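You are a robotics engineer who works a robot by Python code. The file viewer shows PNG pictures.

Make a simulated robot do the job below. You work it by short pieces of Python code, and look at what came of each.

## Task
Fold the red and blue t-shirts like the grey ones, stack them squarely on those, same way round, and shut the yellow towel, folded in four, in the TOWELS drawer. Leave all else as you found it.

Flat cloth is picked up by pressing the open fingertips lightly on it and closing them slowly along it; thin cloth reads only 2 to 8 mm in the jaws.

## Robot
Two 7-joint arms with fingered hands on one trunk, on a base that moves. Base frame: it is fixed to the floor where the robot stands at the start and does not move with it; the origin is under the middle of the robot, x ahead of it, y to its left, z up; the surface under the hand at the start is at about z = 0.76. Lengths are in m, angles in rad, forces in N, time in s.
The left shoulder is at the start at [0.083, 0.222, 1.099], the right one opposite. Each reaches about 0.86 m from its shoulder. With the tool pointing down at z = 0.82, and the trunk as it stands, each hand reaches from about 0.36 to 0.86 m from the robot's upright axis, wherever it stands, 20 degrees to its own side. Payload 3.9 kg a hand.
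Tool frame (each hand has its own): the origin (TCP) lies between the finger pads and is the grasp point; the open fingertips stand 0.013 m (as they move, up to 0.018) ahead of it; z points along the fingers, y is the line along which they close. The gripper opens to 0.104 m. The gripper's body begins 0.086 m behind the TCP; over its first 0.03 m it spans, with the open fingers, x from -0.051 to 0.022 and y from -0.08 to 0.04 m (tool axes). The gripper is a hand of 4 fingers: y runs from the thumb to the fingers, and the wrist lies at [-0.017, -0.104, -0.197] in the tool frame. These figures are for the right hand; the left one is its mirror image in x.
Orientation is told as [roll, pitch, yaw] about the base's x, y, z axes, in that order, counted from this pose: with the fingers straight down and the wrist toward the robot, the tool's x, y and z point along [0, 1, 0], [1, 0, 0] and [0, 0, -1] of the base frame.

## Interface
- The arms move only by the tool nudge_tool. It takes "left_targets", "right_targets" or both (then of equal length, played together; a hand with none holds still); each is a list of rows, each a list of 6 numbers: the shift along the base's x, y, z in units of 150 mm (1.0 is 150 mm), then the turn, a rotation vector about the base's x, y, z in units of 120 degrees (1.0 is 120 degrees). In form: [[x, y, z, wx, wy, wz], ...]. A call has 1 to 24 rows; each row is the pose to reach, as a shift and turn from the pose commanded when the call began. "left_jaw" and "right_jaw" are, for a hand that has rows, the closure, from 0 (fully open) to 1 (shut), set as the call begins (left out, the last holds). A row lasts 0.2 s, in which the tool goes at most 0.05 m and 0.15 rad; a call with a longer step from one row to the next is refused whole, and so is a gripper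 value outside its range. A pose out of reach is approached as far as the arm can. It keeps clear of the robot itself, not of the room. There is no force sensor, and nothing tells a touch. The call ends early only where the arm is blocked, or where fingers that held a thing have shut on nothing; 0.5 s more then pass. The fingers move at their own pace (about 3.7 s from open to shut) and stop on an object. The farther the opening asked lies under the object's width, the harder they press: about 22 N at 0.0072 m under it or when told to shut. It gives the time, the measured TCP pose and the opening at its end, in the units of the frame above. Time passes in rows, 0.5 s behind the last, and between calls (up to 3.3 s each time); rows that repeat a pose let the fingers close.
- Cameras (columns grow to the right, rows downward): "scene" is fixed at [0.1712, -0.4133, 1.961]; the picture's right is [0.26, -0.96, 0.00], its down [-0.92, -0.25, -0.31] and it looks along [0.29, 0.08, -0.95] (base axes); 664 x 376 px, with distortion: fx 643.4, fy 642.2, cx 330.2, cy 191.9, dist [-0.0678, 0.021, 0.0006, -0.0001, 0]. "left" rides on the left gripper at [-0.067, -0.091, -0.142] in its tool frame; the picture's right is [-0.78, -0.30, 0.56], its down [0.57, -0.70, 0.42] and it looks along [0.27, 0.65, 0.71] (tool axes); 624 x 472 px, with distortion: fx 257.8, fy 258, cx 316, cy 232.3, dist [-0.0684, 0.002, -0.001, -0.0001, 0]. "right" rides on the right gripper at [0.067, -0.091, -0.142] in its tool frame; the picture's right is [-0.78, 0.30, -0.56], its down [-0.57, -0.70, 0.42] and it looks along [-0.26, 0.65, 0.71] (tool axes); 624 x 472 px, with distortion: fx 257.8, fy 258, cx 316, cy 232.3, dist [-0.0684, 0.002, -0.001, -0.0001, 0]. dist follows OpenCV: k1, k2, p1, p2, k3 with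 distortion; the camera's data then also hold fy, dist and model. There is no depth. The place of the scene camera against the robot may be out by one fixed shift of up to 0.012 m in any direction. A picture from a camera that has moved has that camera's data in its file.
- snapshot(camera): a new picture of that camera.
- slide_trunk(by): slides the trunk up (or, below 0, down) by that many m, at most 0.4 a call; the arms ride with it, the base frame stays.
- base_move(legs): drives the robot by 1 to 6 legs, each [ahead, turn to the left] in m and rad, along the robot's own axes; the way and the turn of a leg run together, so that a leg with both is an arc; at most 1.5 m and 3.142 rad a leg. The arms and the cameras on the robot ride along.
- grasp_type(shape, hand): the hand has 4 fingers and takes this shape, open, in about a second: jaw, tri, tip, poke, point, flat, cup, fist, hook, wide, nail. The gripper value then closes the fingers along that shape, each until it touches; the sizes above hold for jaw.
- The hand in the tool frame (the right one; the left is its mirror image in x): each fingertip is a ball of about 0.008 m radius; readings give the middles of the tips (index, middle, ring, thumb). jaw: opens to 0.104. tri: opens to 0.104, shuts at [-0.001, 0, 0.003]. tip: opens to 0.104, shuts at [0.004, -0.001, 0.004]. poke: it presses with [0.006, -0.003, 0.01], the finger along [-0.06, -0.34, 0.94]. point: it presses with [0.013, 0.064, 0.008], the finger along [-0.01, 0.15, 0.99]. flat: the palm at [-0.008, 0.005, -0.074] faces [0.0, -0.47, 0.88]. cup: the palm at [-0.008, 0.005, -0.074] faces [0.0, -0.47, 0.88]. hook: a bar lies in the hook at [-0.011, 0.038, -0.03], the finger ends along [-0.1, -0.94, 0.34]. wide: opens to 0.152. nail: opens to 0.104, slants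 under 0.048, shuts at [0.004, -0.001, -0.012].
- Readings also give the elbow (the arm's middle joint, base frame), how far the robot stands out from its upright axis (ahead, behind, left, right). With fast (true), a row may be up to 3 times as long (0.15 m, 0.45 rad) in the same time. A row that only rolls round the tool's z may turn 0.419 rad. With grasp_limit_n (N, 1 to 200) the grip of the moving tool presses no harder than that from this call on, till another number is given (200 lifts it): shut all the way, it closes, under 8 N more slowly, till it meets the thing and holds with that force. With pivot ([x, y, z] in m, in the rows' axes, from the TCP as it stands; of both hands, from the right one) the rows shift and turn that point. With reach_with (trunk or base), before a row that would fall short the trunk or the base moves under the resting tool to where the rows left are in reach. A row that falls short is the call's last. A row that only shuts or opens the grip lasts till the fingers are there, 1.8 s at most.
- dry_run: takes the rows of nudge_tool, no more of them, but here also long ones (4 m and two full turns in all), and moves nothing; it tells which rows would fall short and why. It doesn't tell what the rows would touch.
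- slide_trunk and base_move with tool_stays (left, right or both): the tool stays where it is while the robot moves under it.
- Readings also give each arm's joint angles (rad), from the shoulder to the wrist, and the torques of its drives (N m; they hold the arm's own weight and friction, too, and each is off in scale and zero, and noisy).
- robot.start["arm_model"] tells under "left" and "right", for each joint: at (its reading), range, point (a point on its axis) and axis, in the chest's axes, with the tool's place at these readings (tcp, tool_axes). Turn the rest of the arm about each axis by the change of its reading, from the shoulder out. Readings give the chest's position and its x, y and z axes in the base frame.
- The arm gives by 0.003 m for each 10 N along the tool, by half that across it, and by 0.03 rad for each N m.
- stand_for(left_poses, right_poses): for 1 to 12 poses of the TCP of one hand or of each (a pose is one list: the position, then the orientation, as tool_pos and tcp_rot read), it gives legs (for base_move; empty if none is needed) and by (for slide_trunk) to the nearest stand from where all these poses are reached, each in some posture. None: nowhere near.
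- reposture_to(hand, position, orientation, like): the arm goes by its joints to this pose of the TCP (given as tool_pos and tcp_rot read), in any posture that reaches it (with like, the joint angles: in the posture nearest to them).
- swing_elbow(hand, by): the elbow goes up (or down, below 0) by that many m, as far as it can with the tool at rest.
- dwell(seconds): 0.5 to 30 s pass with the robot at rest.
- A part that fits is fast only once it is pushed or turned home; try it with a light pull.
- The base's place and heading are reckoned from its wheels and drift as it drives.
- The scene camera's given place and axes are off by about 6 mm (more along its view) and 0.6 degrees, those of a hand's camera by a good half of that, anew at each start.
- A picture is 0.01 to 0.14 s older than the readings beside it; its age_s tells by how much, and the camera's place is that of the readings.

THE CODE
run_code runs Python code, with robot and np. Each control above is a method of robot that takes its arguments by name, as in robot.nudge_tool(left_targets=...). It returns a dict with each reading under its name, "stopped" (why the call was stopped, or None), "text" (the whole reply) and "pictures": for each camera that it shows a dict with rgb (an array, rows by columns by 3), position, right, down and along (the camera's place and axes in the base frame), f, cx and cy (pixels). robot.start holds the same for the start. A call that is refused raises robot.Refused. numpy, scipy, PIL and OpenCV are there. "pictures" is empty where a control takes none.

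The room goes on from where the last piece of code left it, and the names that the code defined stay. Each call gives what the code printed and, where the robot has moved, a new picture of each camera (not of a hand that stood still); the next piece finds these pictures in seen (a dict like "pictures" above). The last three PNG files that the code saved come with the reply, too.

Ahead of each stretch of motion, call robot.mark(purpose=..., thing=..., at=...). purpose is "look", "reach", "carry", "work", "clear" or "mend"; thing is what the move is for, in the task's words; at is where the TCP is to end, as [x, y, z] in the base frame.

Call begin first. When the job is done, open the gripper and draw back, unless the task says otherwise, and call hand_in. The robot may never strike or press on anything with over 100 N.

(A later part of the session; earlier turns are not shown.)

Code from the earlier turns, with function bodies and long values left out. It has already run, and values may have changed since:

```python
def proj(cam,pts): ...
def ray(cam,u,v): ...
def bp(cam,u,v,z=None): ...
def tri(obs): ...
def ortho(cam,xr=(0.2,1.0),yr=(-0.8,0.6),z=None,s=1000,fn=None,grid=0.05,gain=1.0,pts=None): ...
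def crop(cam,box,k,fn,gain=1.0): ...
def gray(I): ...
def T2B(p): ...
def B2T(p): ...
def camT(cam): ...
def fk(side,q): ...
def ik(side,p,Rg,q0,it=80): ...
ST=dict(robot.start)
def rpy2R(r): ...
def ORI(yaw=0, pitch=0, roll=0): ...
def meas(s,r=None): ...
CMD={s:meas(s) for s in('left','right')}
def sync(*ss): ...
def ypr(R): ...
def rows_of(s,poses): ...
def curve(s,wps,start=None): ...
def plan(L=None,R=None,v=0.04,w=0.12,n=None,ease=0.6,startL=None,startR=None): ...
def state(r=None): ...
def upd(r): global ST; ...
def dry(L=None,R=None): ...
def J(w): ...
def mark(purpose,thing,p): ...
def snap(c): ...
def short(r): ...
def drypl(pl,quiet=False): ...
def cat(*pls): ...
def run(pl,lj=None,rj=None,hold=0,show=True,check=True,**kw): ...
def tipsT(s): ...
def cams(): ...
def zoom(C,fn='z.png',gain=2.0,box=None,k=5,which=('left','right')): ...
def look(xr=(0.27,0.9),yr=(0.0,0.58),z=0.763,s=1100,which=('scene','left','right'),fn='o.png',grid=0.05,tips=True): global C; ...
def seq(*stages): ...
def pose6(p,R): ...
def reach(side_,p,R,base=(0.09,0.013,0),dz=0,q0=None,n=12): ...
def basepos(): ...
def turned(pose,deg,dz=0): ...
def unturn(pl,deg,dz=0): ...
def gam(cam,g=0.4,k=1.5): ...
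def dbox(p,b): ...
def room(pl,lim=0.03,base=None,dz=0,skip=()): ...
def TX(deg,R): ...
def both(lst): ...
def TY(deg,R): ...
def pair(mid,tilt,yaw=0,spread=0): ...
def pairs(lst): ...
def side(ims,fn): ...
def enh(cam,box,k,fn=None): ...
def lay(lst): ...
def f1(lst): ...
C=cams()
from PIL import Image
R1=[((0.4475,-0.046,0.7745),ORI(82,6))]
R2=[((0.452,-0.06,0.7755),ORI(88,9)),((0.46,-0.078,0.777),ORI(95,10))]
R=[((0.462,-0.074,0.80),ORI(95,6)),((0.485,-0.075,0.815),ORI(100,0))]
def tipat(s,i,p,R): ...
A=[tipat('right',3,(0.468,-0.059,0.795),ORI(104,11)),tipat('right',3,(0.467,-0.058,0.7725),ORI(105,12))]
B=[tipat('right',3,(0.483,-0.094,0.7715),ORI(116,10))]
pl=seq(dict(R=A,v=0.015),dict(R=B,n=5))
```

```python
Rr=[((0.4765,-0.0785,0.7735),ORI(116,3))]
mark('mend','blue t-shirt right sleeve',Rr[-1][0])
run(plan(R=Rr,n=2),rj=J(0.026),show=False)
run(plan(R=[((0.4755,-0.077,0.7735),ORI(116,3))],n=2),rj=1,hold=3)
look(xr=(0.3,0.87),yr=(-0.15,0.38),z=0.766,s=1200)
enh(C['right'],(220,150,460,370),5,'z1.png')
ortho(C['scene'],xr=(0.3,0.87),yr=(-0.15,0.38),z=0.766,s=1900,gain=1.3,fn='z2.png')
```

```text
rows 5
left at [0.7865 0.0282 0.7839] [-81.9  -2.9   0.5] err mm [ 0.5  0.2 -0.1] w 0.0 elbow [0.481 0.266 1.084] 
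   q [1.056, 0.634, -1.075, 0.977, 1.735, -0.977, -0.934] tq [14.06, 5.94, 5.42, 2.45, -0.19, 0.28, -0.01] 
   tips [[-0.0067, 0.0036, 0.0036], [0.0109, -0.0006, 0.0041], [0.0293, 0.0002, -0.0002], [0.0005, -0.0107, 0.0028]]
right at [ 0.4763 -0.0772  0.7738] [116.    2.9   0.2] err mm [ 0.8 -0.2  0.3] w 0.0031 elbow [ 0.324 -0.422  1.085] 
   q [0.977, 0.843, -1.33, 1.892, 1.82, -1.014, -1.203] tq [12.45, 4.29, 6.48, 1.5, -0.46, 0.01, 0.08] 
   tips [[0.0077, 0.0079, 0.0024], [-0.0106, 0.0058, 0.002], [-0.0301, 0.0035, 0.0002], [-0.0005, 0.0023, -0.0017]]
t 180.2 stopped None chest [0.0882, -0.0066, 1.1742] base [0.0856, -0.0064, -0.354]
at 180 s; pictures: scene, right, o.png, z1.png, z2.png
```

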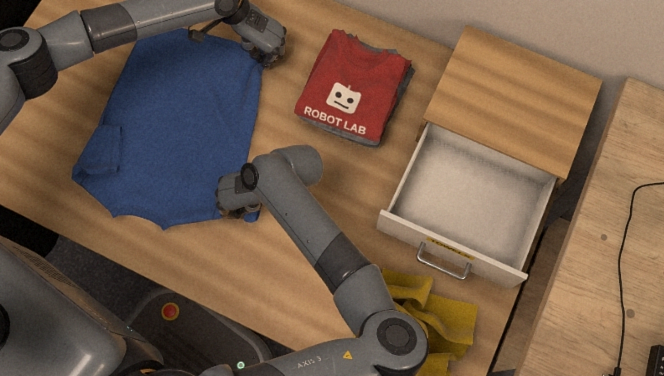

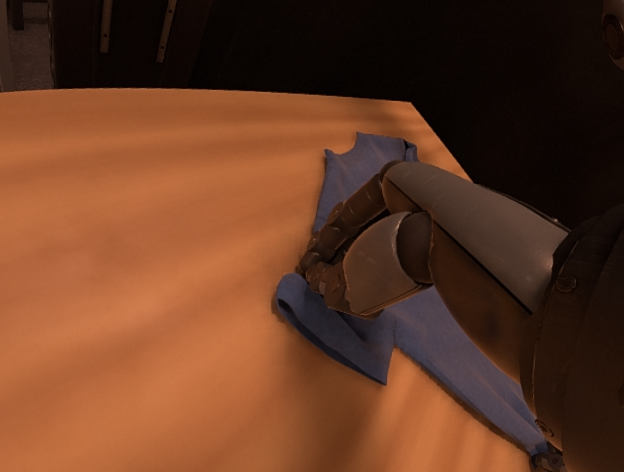

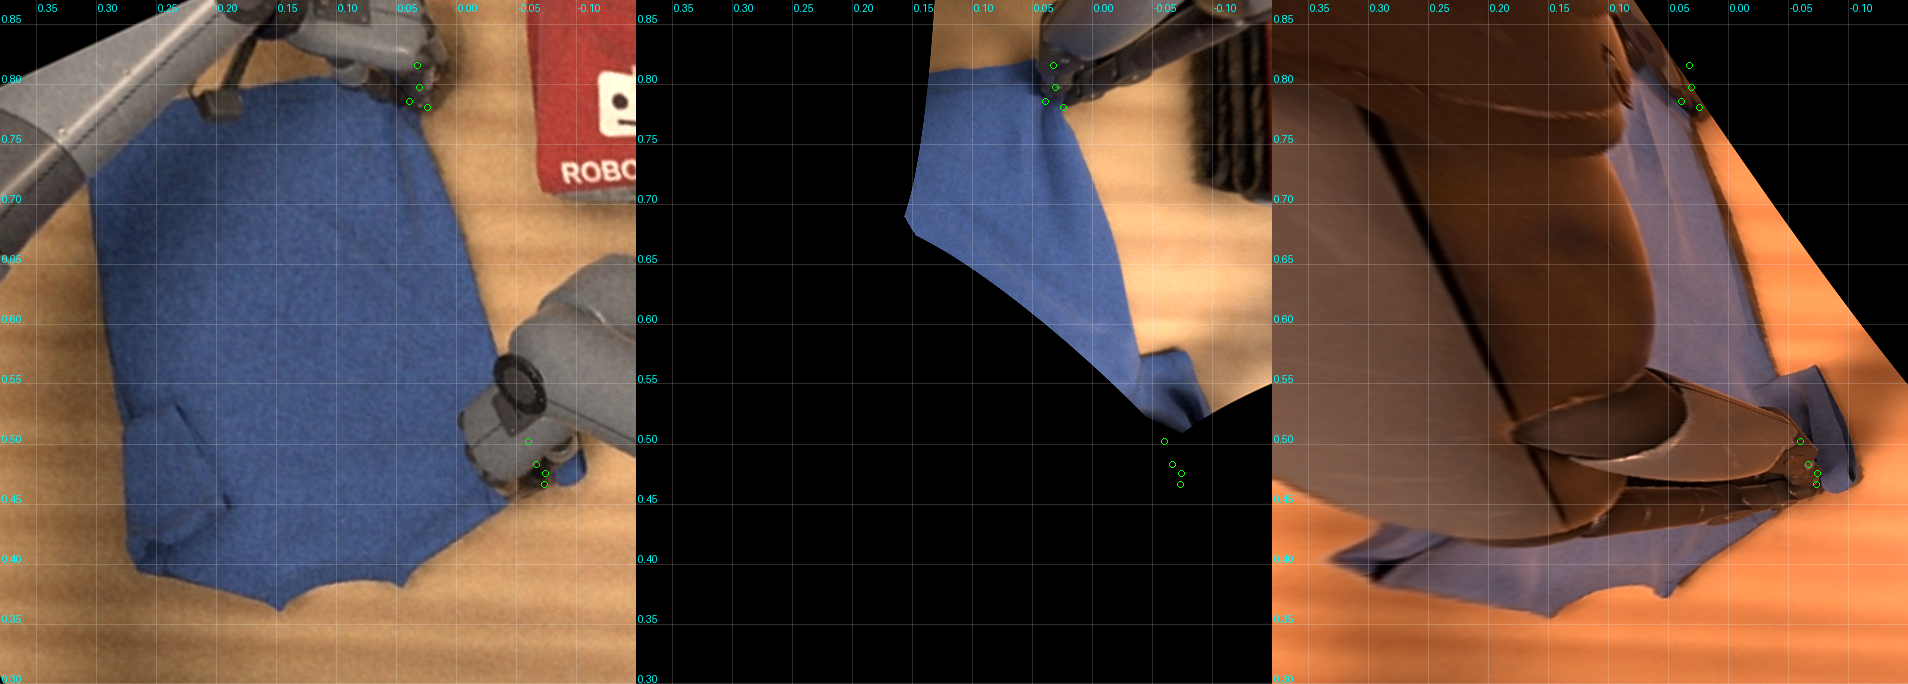

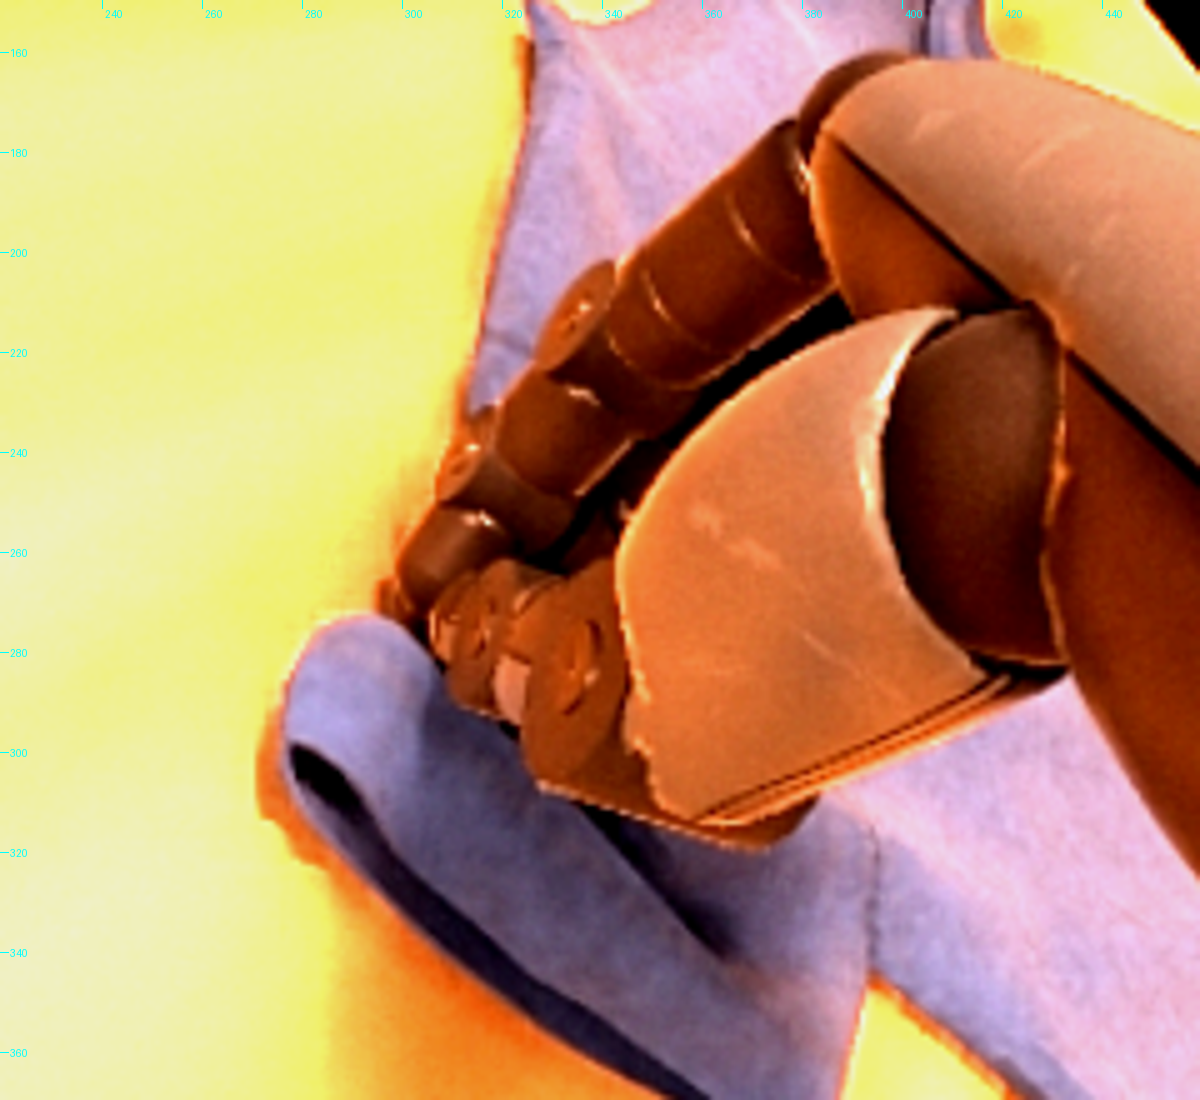

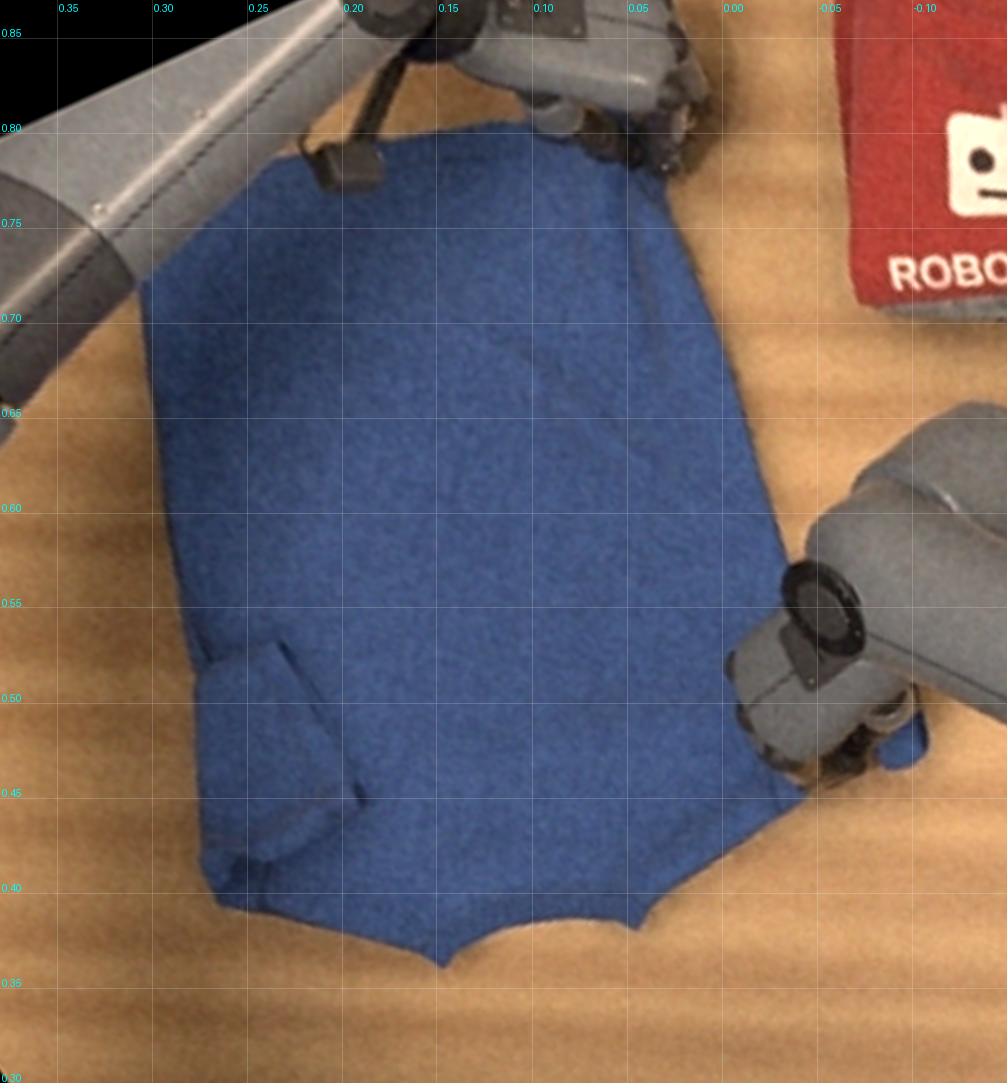

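```python
O=np.array([0.372,0.097]);th=np.radians(8.3)
def S(s,l,z): return (O[0]+s*np.cos(th)-l*np.sin(th),O[1]+s*np.sin(th)+l*np.cos(th),z)
def SL(p): d=np.array(p[:2])-O;return np.round([d[0]*np.cos(th)+d[1]*np.sin(th),-d[0]*np.sin(th)+d[1]*np.cos(th)],4)
print(SL(CMD['left'][0]),SL(CMD['right'][0]))
L=[(S(0.401,-0.119,0.80),ORI(-82,3)),(S(0.402,-0.096,0.813),ORI(-82,12)),(S(0.402,-0.072,0.806),ORI(-82,22)),(S(0.402,-0.056,0.79),ORI(-82,30))]
R=[(S(0.078,-0.155,0.822),ORI(108,0)),(S(0.078,-0.088,0.857),ORI(98,-8)),(S(0.078,-0.028,0.83),ORI(88,-18)),(S(0.078,0.011,0.793),ORI(80,-25))]
pl=plan(L=L,R=R,v=0.025,w=0.1)
room(pl,skip=('table',))
mark('work','blue t-shirt: fold right side in',R[-1][0])
run(pl)
look(xr=(0.3,0.87),yr=(-0.1,0.38),z=0.766,s=1350)
Image.fromarray(np.hstack([C['left']['rgb'],C['right']['rgb']])).resize((1872,708),Image.LANCZOS).save('h.png')
```

```text
[ 0.3997 -0.128 ] [ 0.0773 -0.1871]
STOPPED stopped in row 6 (right hand): the held thing left the tool; the commanded pose is now the measured one []
left at [0.7847 0.0486 0.8077] [-82.    7.8  -0.1] err mm [  6.9 -51.   17.7] w 0.0 elbow [0.469 0.306 1.081] 
   q [0.97, 0.747, -0.953, 1.063, 1.901, -0.969, -1.082] tq [13.86, 6.25, 6.26, 3.12, 0.3, 0.22, -0.04] 
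   tips [[-0.0067, 0.0036, 0.0036], [0.0109, -0.0006, 0.0041], [0.0293, 0.0002, -0.0002], [0.0005, -0.0107, 0.0028]]
right at [ 0.4673 -0.0122  0.8447] [103.1  -4.1   0.5] err mm [  19.7 -131.4   51.7] w 0.0 elbow [ 0.352 -0.407  1.121] 
   q [1.145, 0.812, -1.381, 2.121, 1.545, -0.929, -0.55] tq [12.06, 3.24, 8.06, 1.65, -0.65, 0.55, 0.14] 
   tips [[0.0065, 0.0083, 0.0051], [-0.011, 0.004, 0.0036], [-0.0301, 0.0035, 0.0002], [-0.0004, -0.0036, 0.0032]]
t 181.6 stopped stopped in row 6 (right hand): the held thing left the tool; the commanded pose is now the measured one chest [0.089, -0.0053, 1.175] base [0.0856, -0.0064, -0.354]
Traceback (most recent call last):
  File "code90", line 10, in <module>
    run(pl)
    ~~~^^^^
  File "code8", line 24, in run
    print('STOPPED',r['stopped'],short(r));state();sync(*pl.keys());raise RuntimeError('call ended early')
                                                                    ^^^^^^^^^^^^^^^^^^^^^^^^^^^^^^^^^^^^^^
RuntimeError: call ended early
at 182 s; pictures: scene, right, left
```

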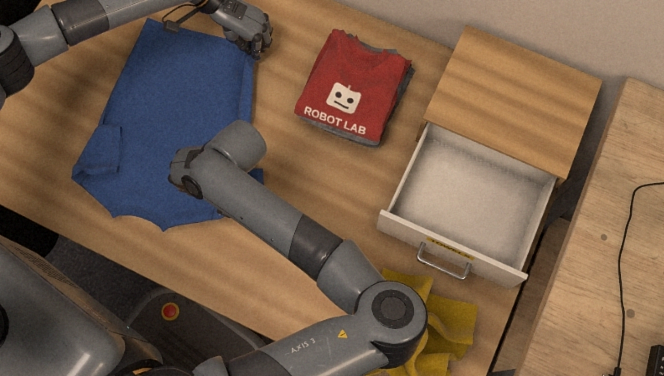

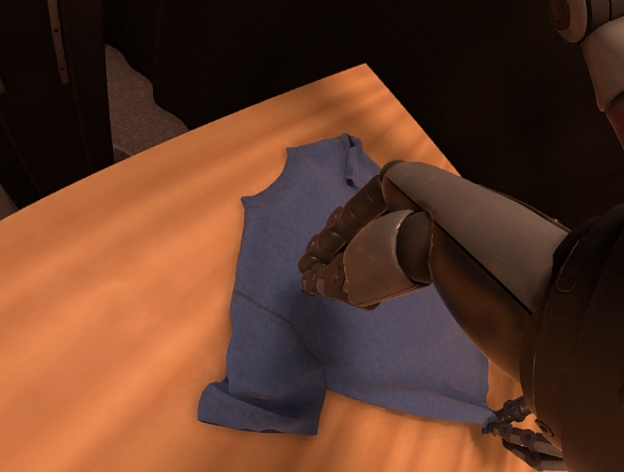

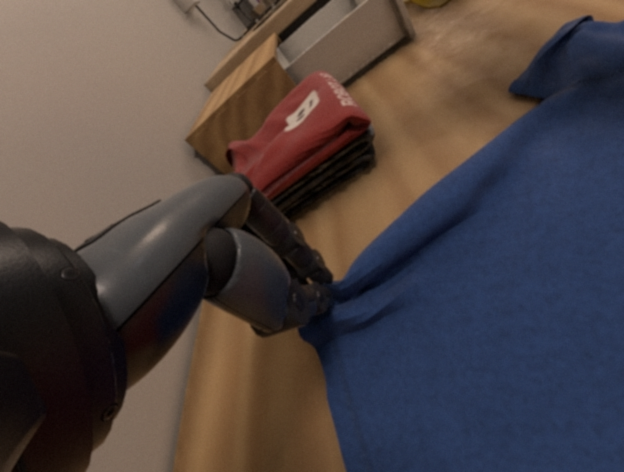

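```python
look(xr=(0.35,0.65),yr=(-0.17,0.13),z=0.766,s=2100)
enh(C['right'],(170,270,370,460),6,'z1.png')
enh(C['left'],(490,0,624,130),8,'z3.png')
```

```text
at 182 s; pictures: o.png, z1.png, z3.png
```

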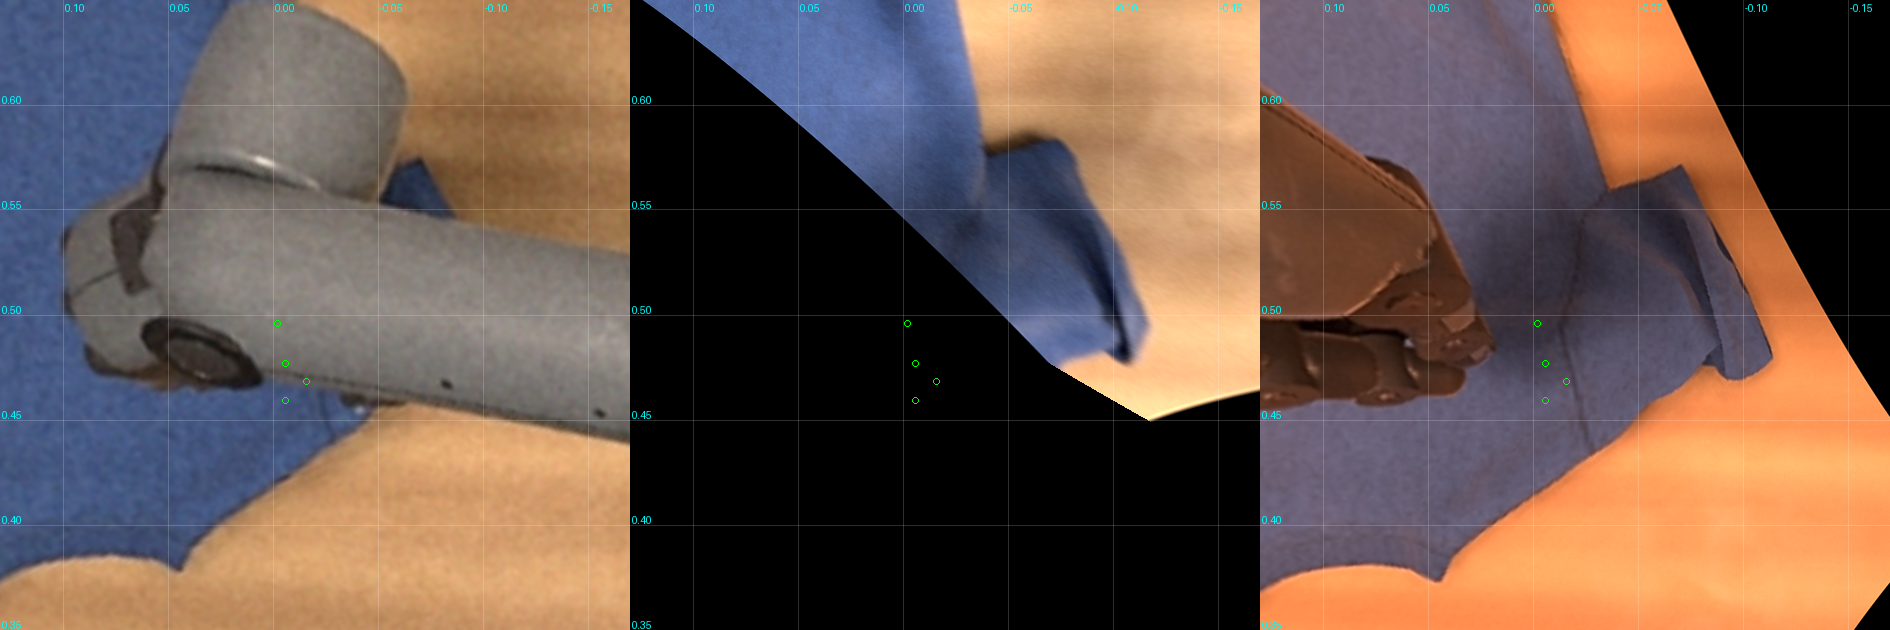

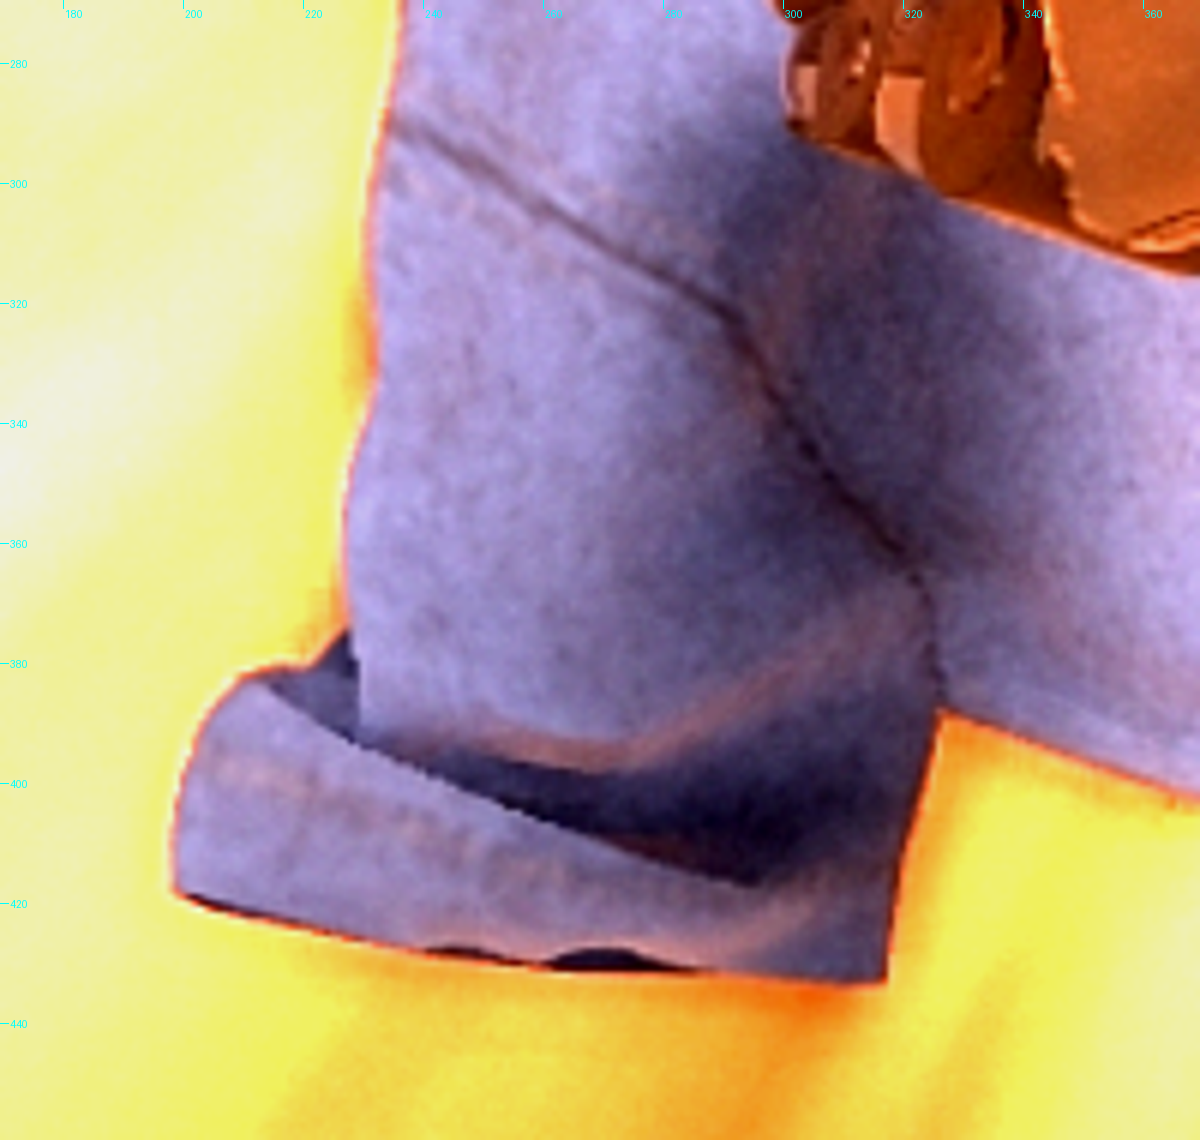

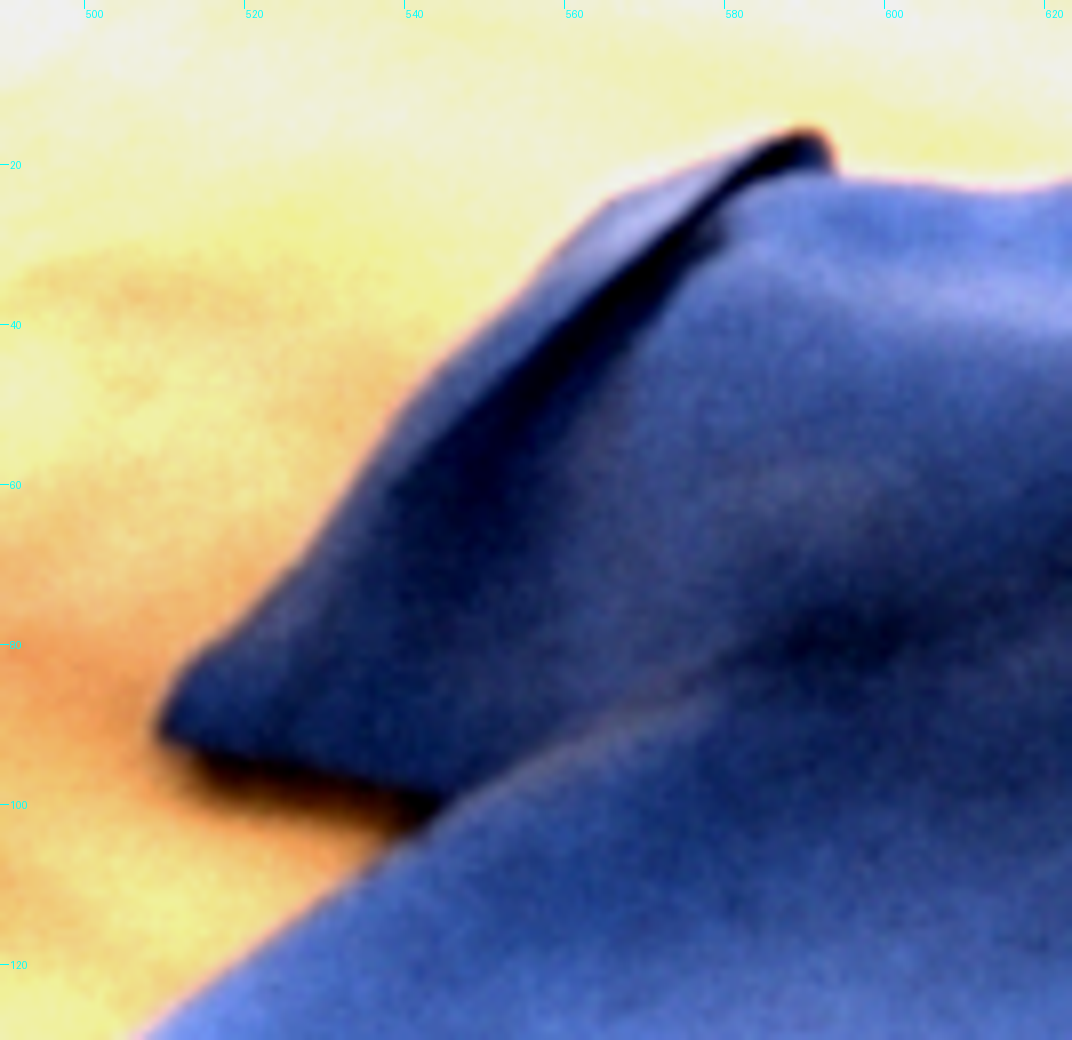

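```python
g=(0.495,-0.0875,0.7728)
Rr=[((0.487,-0.068,0.832),ORI(112,1)),((0.495,-0.0875,0.80),ORI(116,3)),(g,ORI(116,3))]
mark('mend','blue t-shirt right sleeve',g)
run(plan(R=Rr,n=8),rj=J(0.034),show=False)
run(plan(R=[(g,ORI(116,3))],n=1),rj=1,hold=5)
look(xr=(0.35,0.65),yr=(-0.17,0.13),z=0.766,s=2100)
enh(C['right'],(220,150,460,370),5,'z1.png')
enh(C['left'],(490,0,624,130),8,'z3.png')
```

```text
rows 6
left at [0.7842 0.0475 0.8081] [-82.1   7.7  -0.1] err mm [-0.5 -1.1  0.4] w 0.0 elbow [0.469 0.306 1.081] 
   q [0.97, 0.747, -0.953, 1.065, 1.901, -0.97, -1.08] tq [13.72, 6.89, 6.0, 3.27, 0.16, 0.29, 0.04] 
   tips [[-0.0067, 0.0036, 0.0036], [0.0109, -0.0006, 0.0041], [0.0293, 0.0002, -0.0002], [0.0005, -0.0107, 0.0028]]
right at [ 0.4949 -0.0881  0.7756] [116.1   3.   -0.3] err mm [-0.1 -0.6  2.8] w 0.0 elbow [ 0.326 -0.419  1.088] 
   q [0.991, 0.836, -1.312, 1.827, 1.864, -1.042, -1.267] tq [11.38, 4.26, 4.78, 0.98, -0.5, -0.08, 0.06] 
   tips [[0.0066, 0.0039, 0.0044], [-0.0107, 0.0077, 0.0038], [-0.0293, -0.0002, -0.0002], [-0.0044, -0.0092, 0.0029]]
t 187.2 stopped None chest [0.0881, -0.0066, 1.1749] base [0.0857, -0.0064, -0.354]
at 187 s; pictures: scene, right, o.png, z1.png, z3.png
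```

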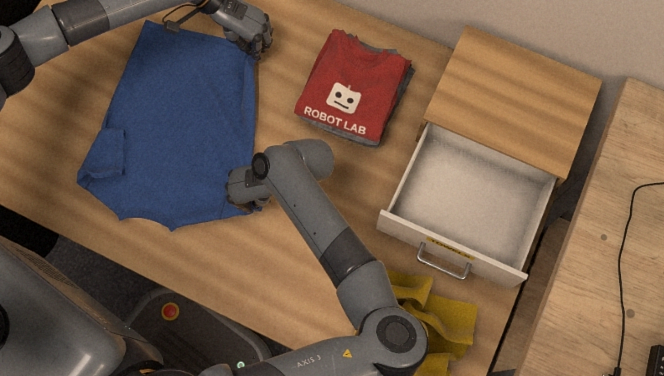

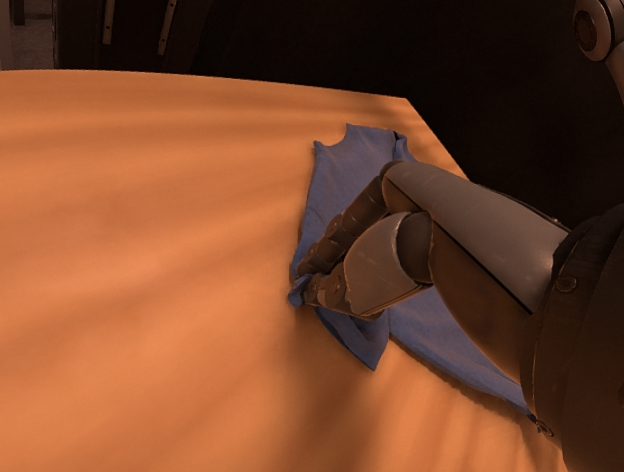

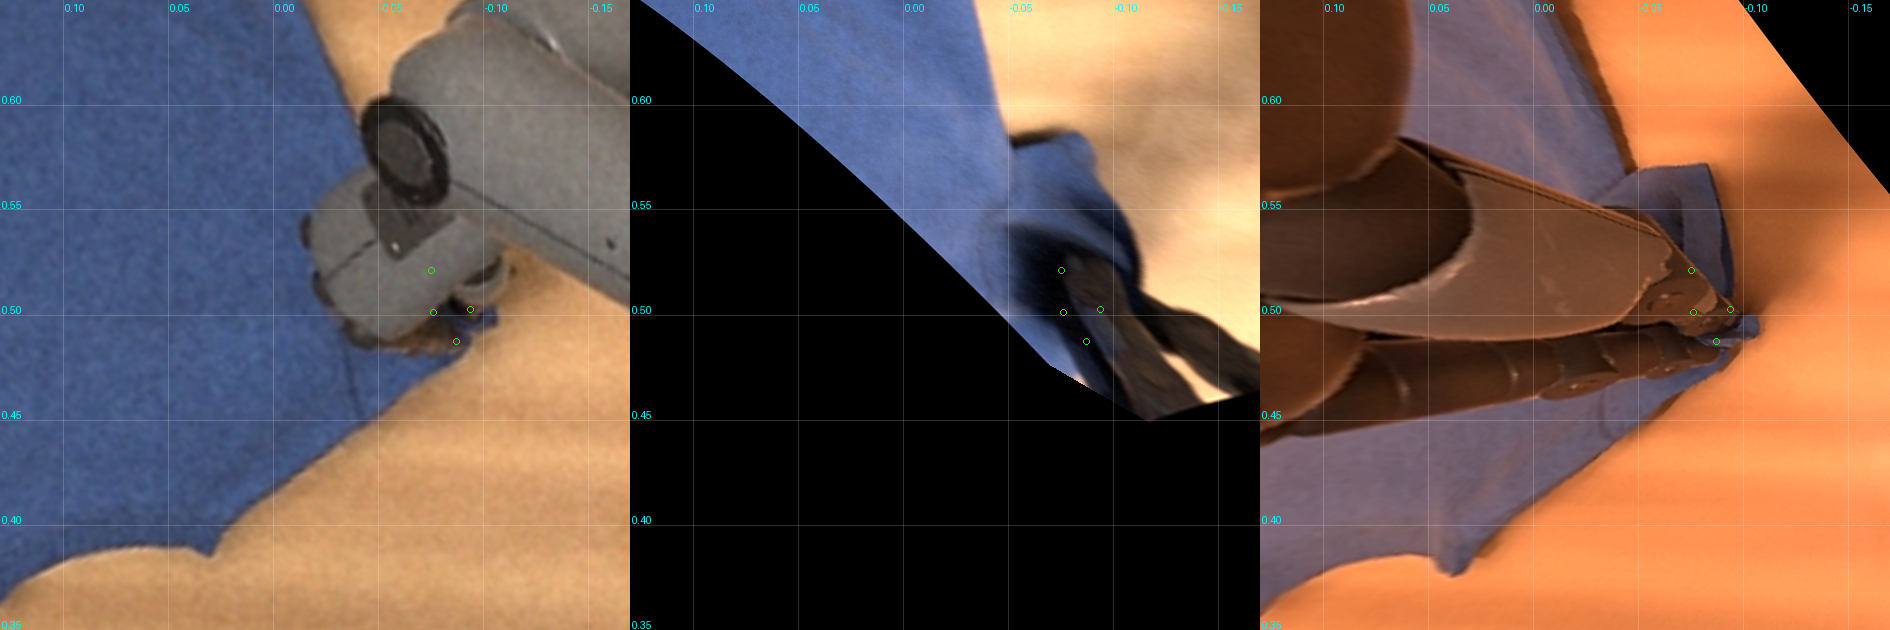

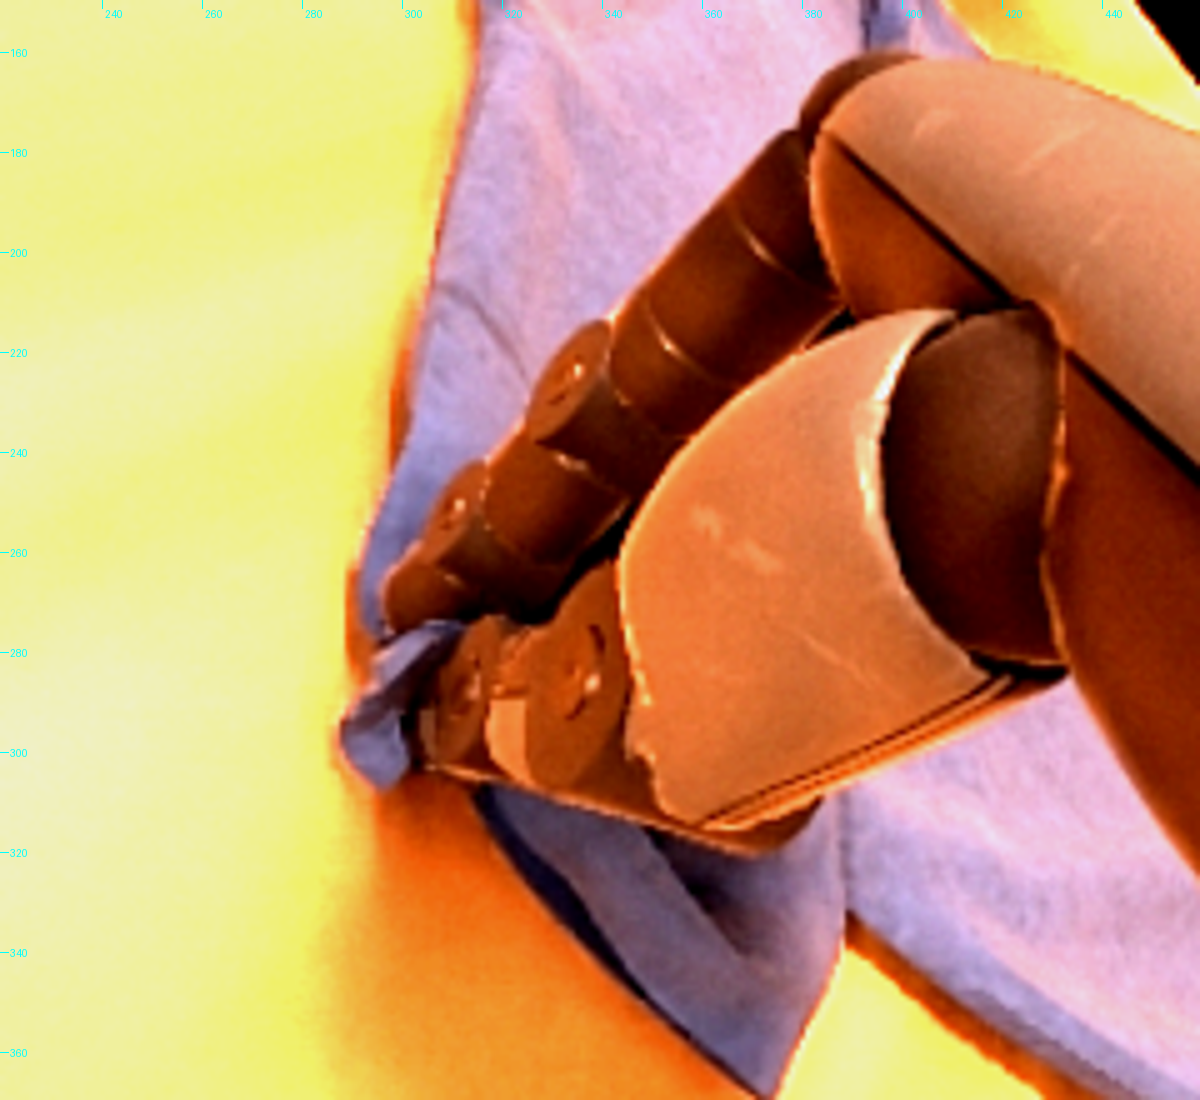

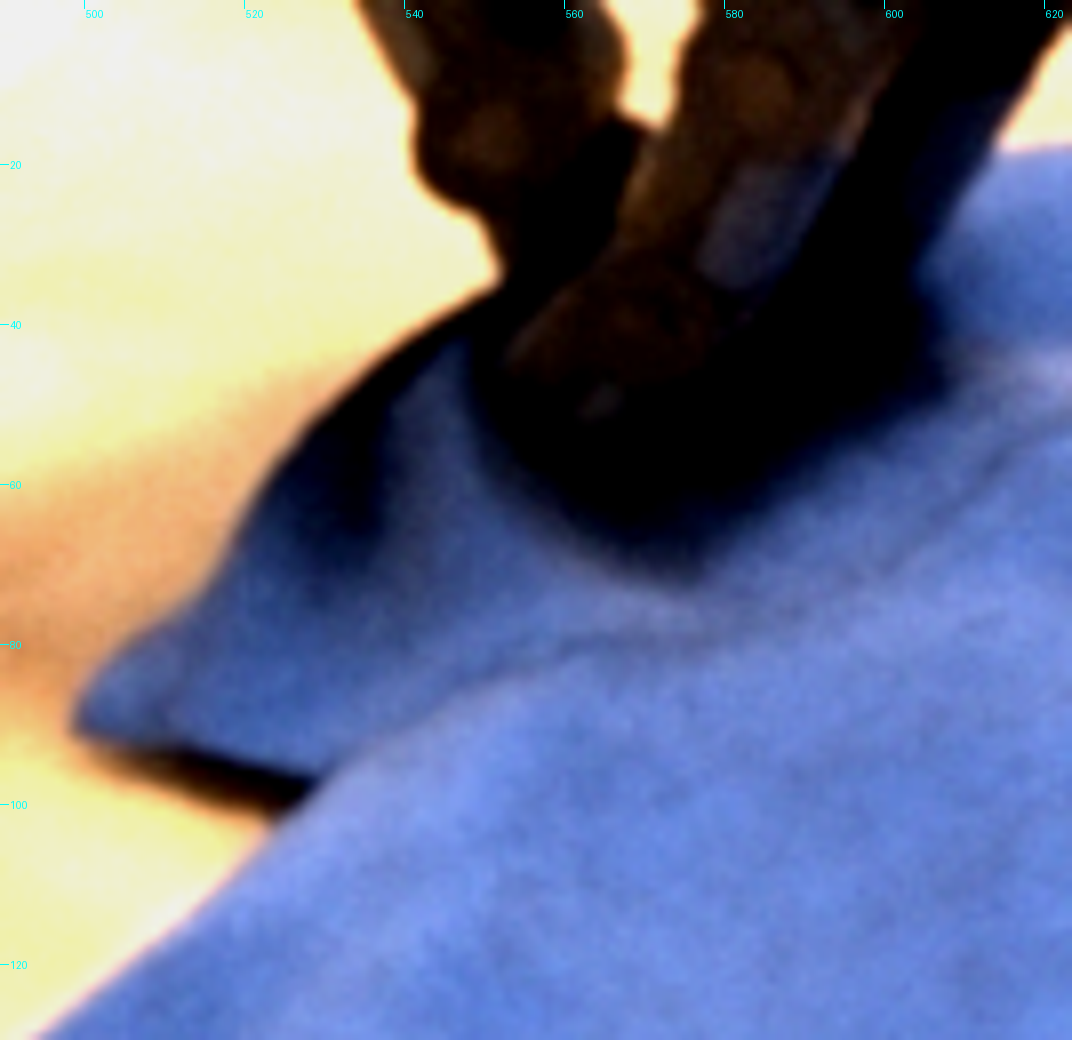

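```python
ortho(C['scene'],xr=(0.3,0.87),yr=(-0.15,0.38),z=0.766,s=1900,gain=1.3,fn='z2.png');
```

```text
at 187 s; pictures: z2.png
```

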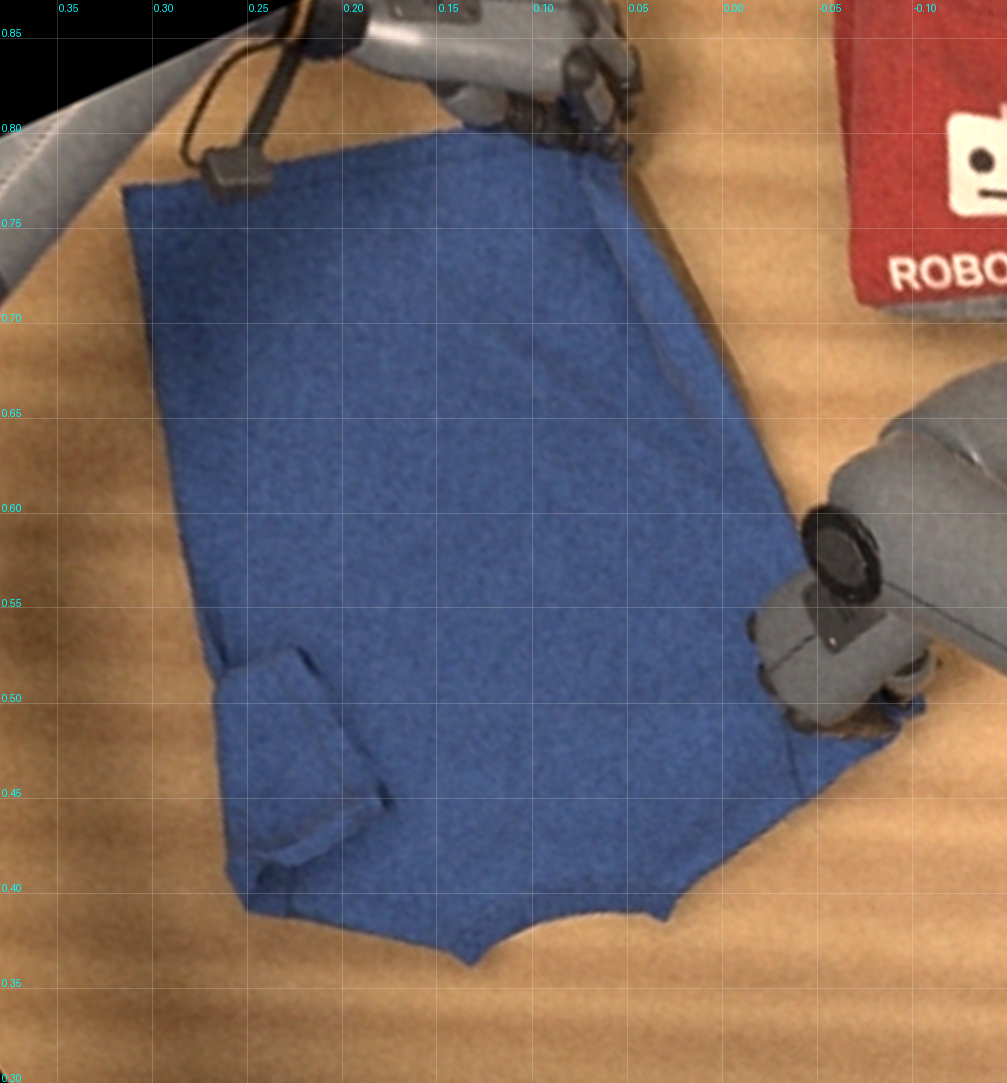

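```python
O=np.array([0.374,0.080]);th=np.radians(10.6)
print(SL(CMD['left'][0]),SL(CMD['right'][0]))
L=[(S(0.405,-0.106,0.810),ORI(-81,9)),(S(0.411,-0.092,0.813),ORI(-80,14)),(S(0.413,-0.072,0.806),ORI(-80,22)),(S(0.413,-0.054,0.79),ORI(-80,30))]
R=[(S(0.088,-0.155,0.822),ORI(110,0)),(S(0.088,-0.088,0.857),ORI(100,-8)),(S(0.088,-0.028,0.83),ORI(91,-18)),(S(0.088,0.011,0.793),ORI(85,-25))]
pl=plan(L=L,R=R,v=0.025,w=0.1)
room(pl,skip=('table',))
mark('work','blue t-shirt: fold right side in',R[-1][0])
run(pl)
look(xr=(0.3,0.87),yr=(-0.1,0.38),z=0.766,s=1350)
Image.fromarray(np.hstack([C['left']['rgb'],C['right']['rgb']])).resize((1872,708),Image.LANCZOS).save('h.png')
```

```text
[ 0.398  -0.1064] [ 0.0881 -0.1869]
rows 12
left at [0.79   0.102  0.7903] [-80.   30.   -0.1] err mm [ 0.1 -0.9  0.3] w 0.0 elbow [0.449 0.306 1.044] 
   q [0.813, 0.672, -0.586, 0.721, 2.183, -1.164, -1.606] tq [13.06, 7.97, 3.62, 5.16, 1.0, 0.02, 0.07] 
   tips [[-0.0067, 0.0036, 0.0036], [0.0109, -0.0006, 0.0041], [0.0293, 0.0002, -0.0002], [0.0005, -0.0107, 0.0028]]
right at [0.4582 0.1058 0.7934] [ 85.  -24.9  -0.3] err mm [-0.2 -1.2  0.4] w 0.0 elbow [ 0.413 -0.245  1.1  ] 
   q [1.297, 0.22, -1.581, 1.761, 1.182, -1.136, 0.188] tq [12.4, 1.27, 7.94, 1.39, -0.9, 0.31, 0.06] 
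   tips [[0.0065, 0.0021, 0.0042], [-0.0107, 0.0077, 0.0038], [-0.0293, -0.0002, -0.0002], [-0.0044, -0.0089, 0.0024]]
t 190.1 stopped None chest [0.0886, -0.0063, 1.1751] base [0.0856, -0.0064, -0.354]
at 190 s; pictures: scene, right, left, o.png, h.png
```

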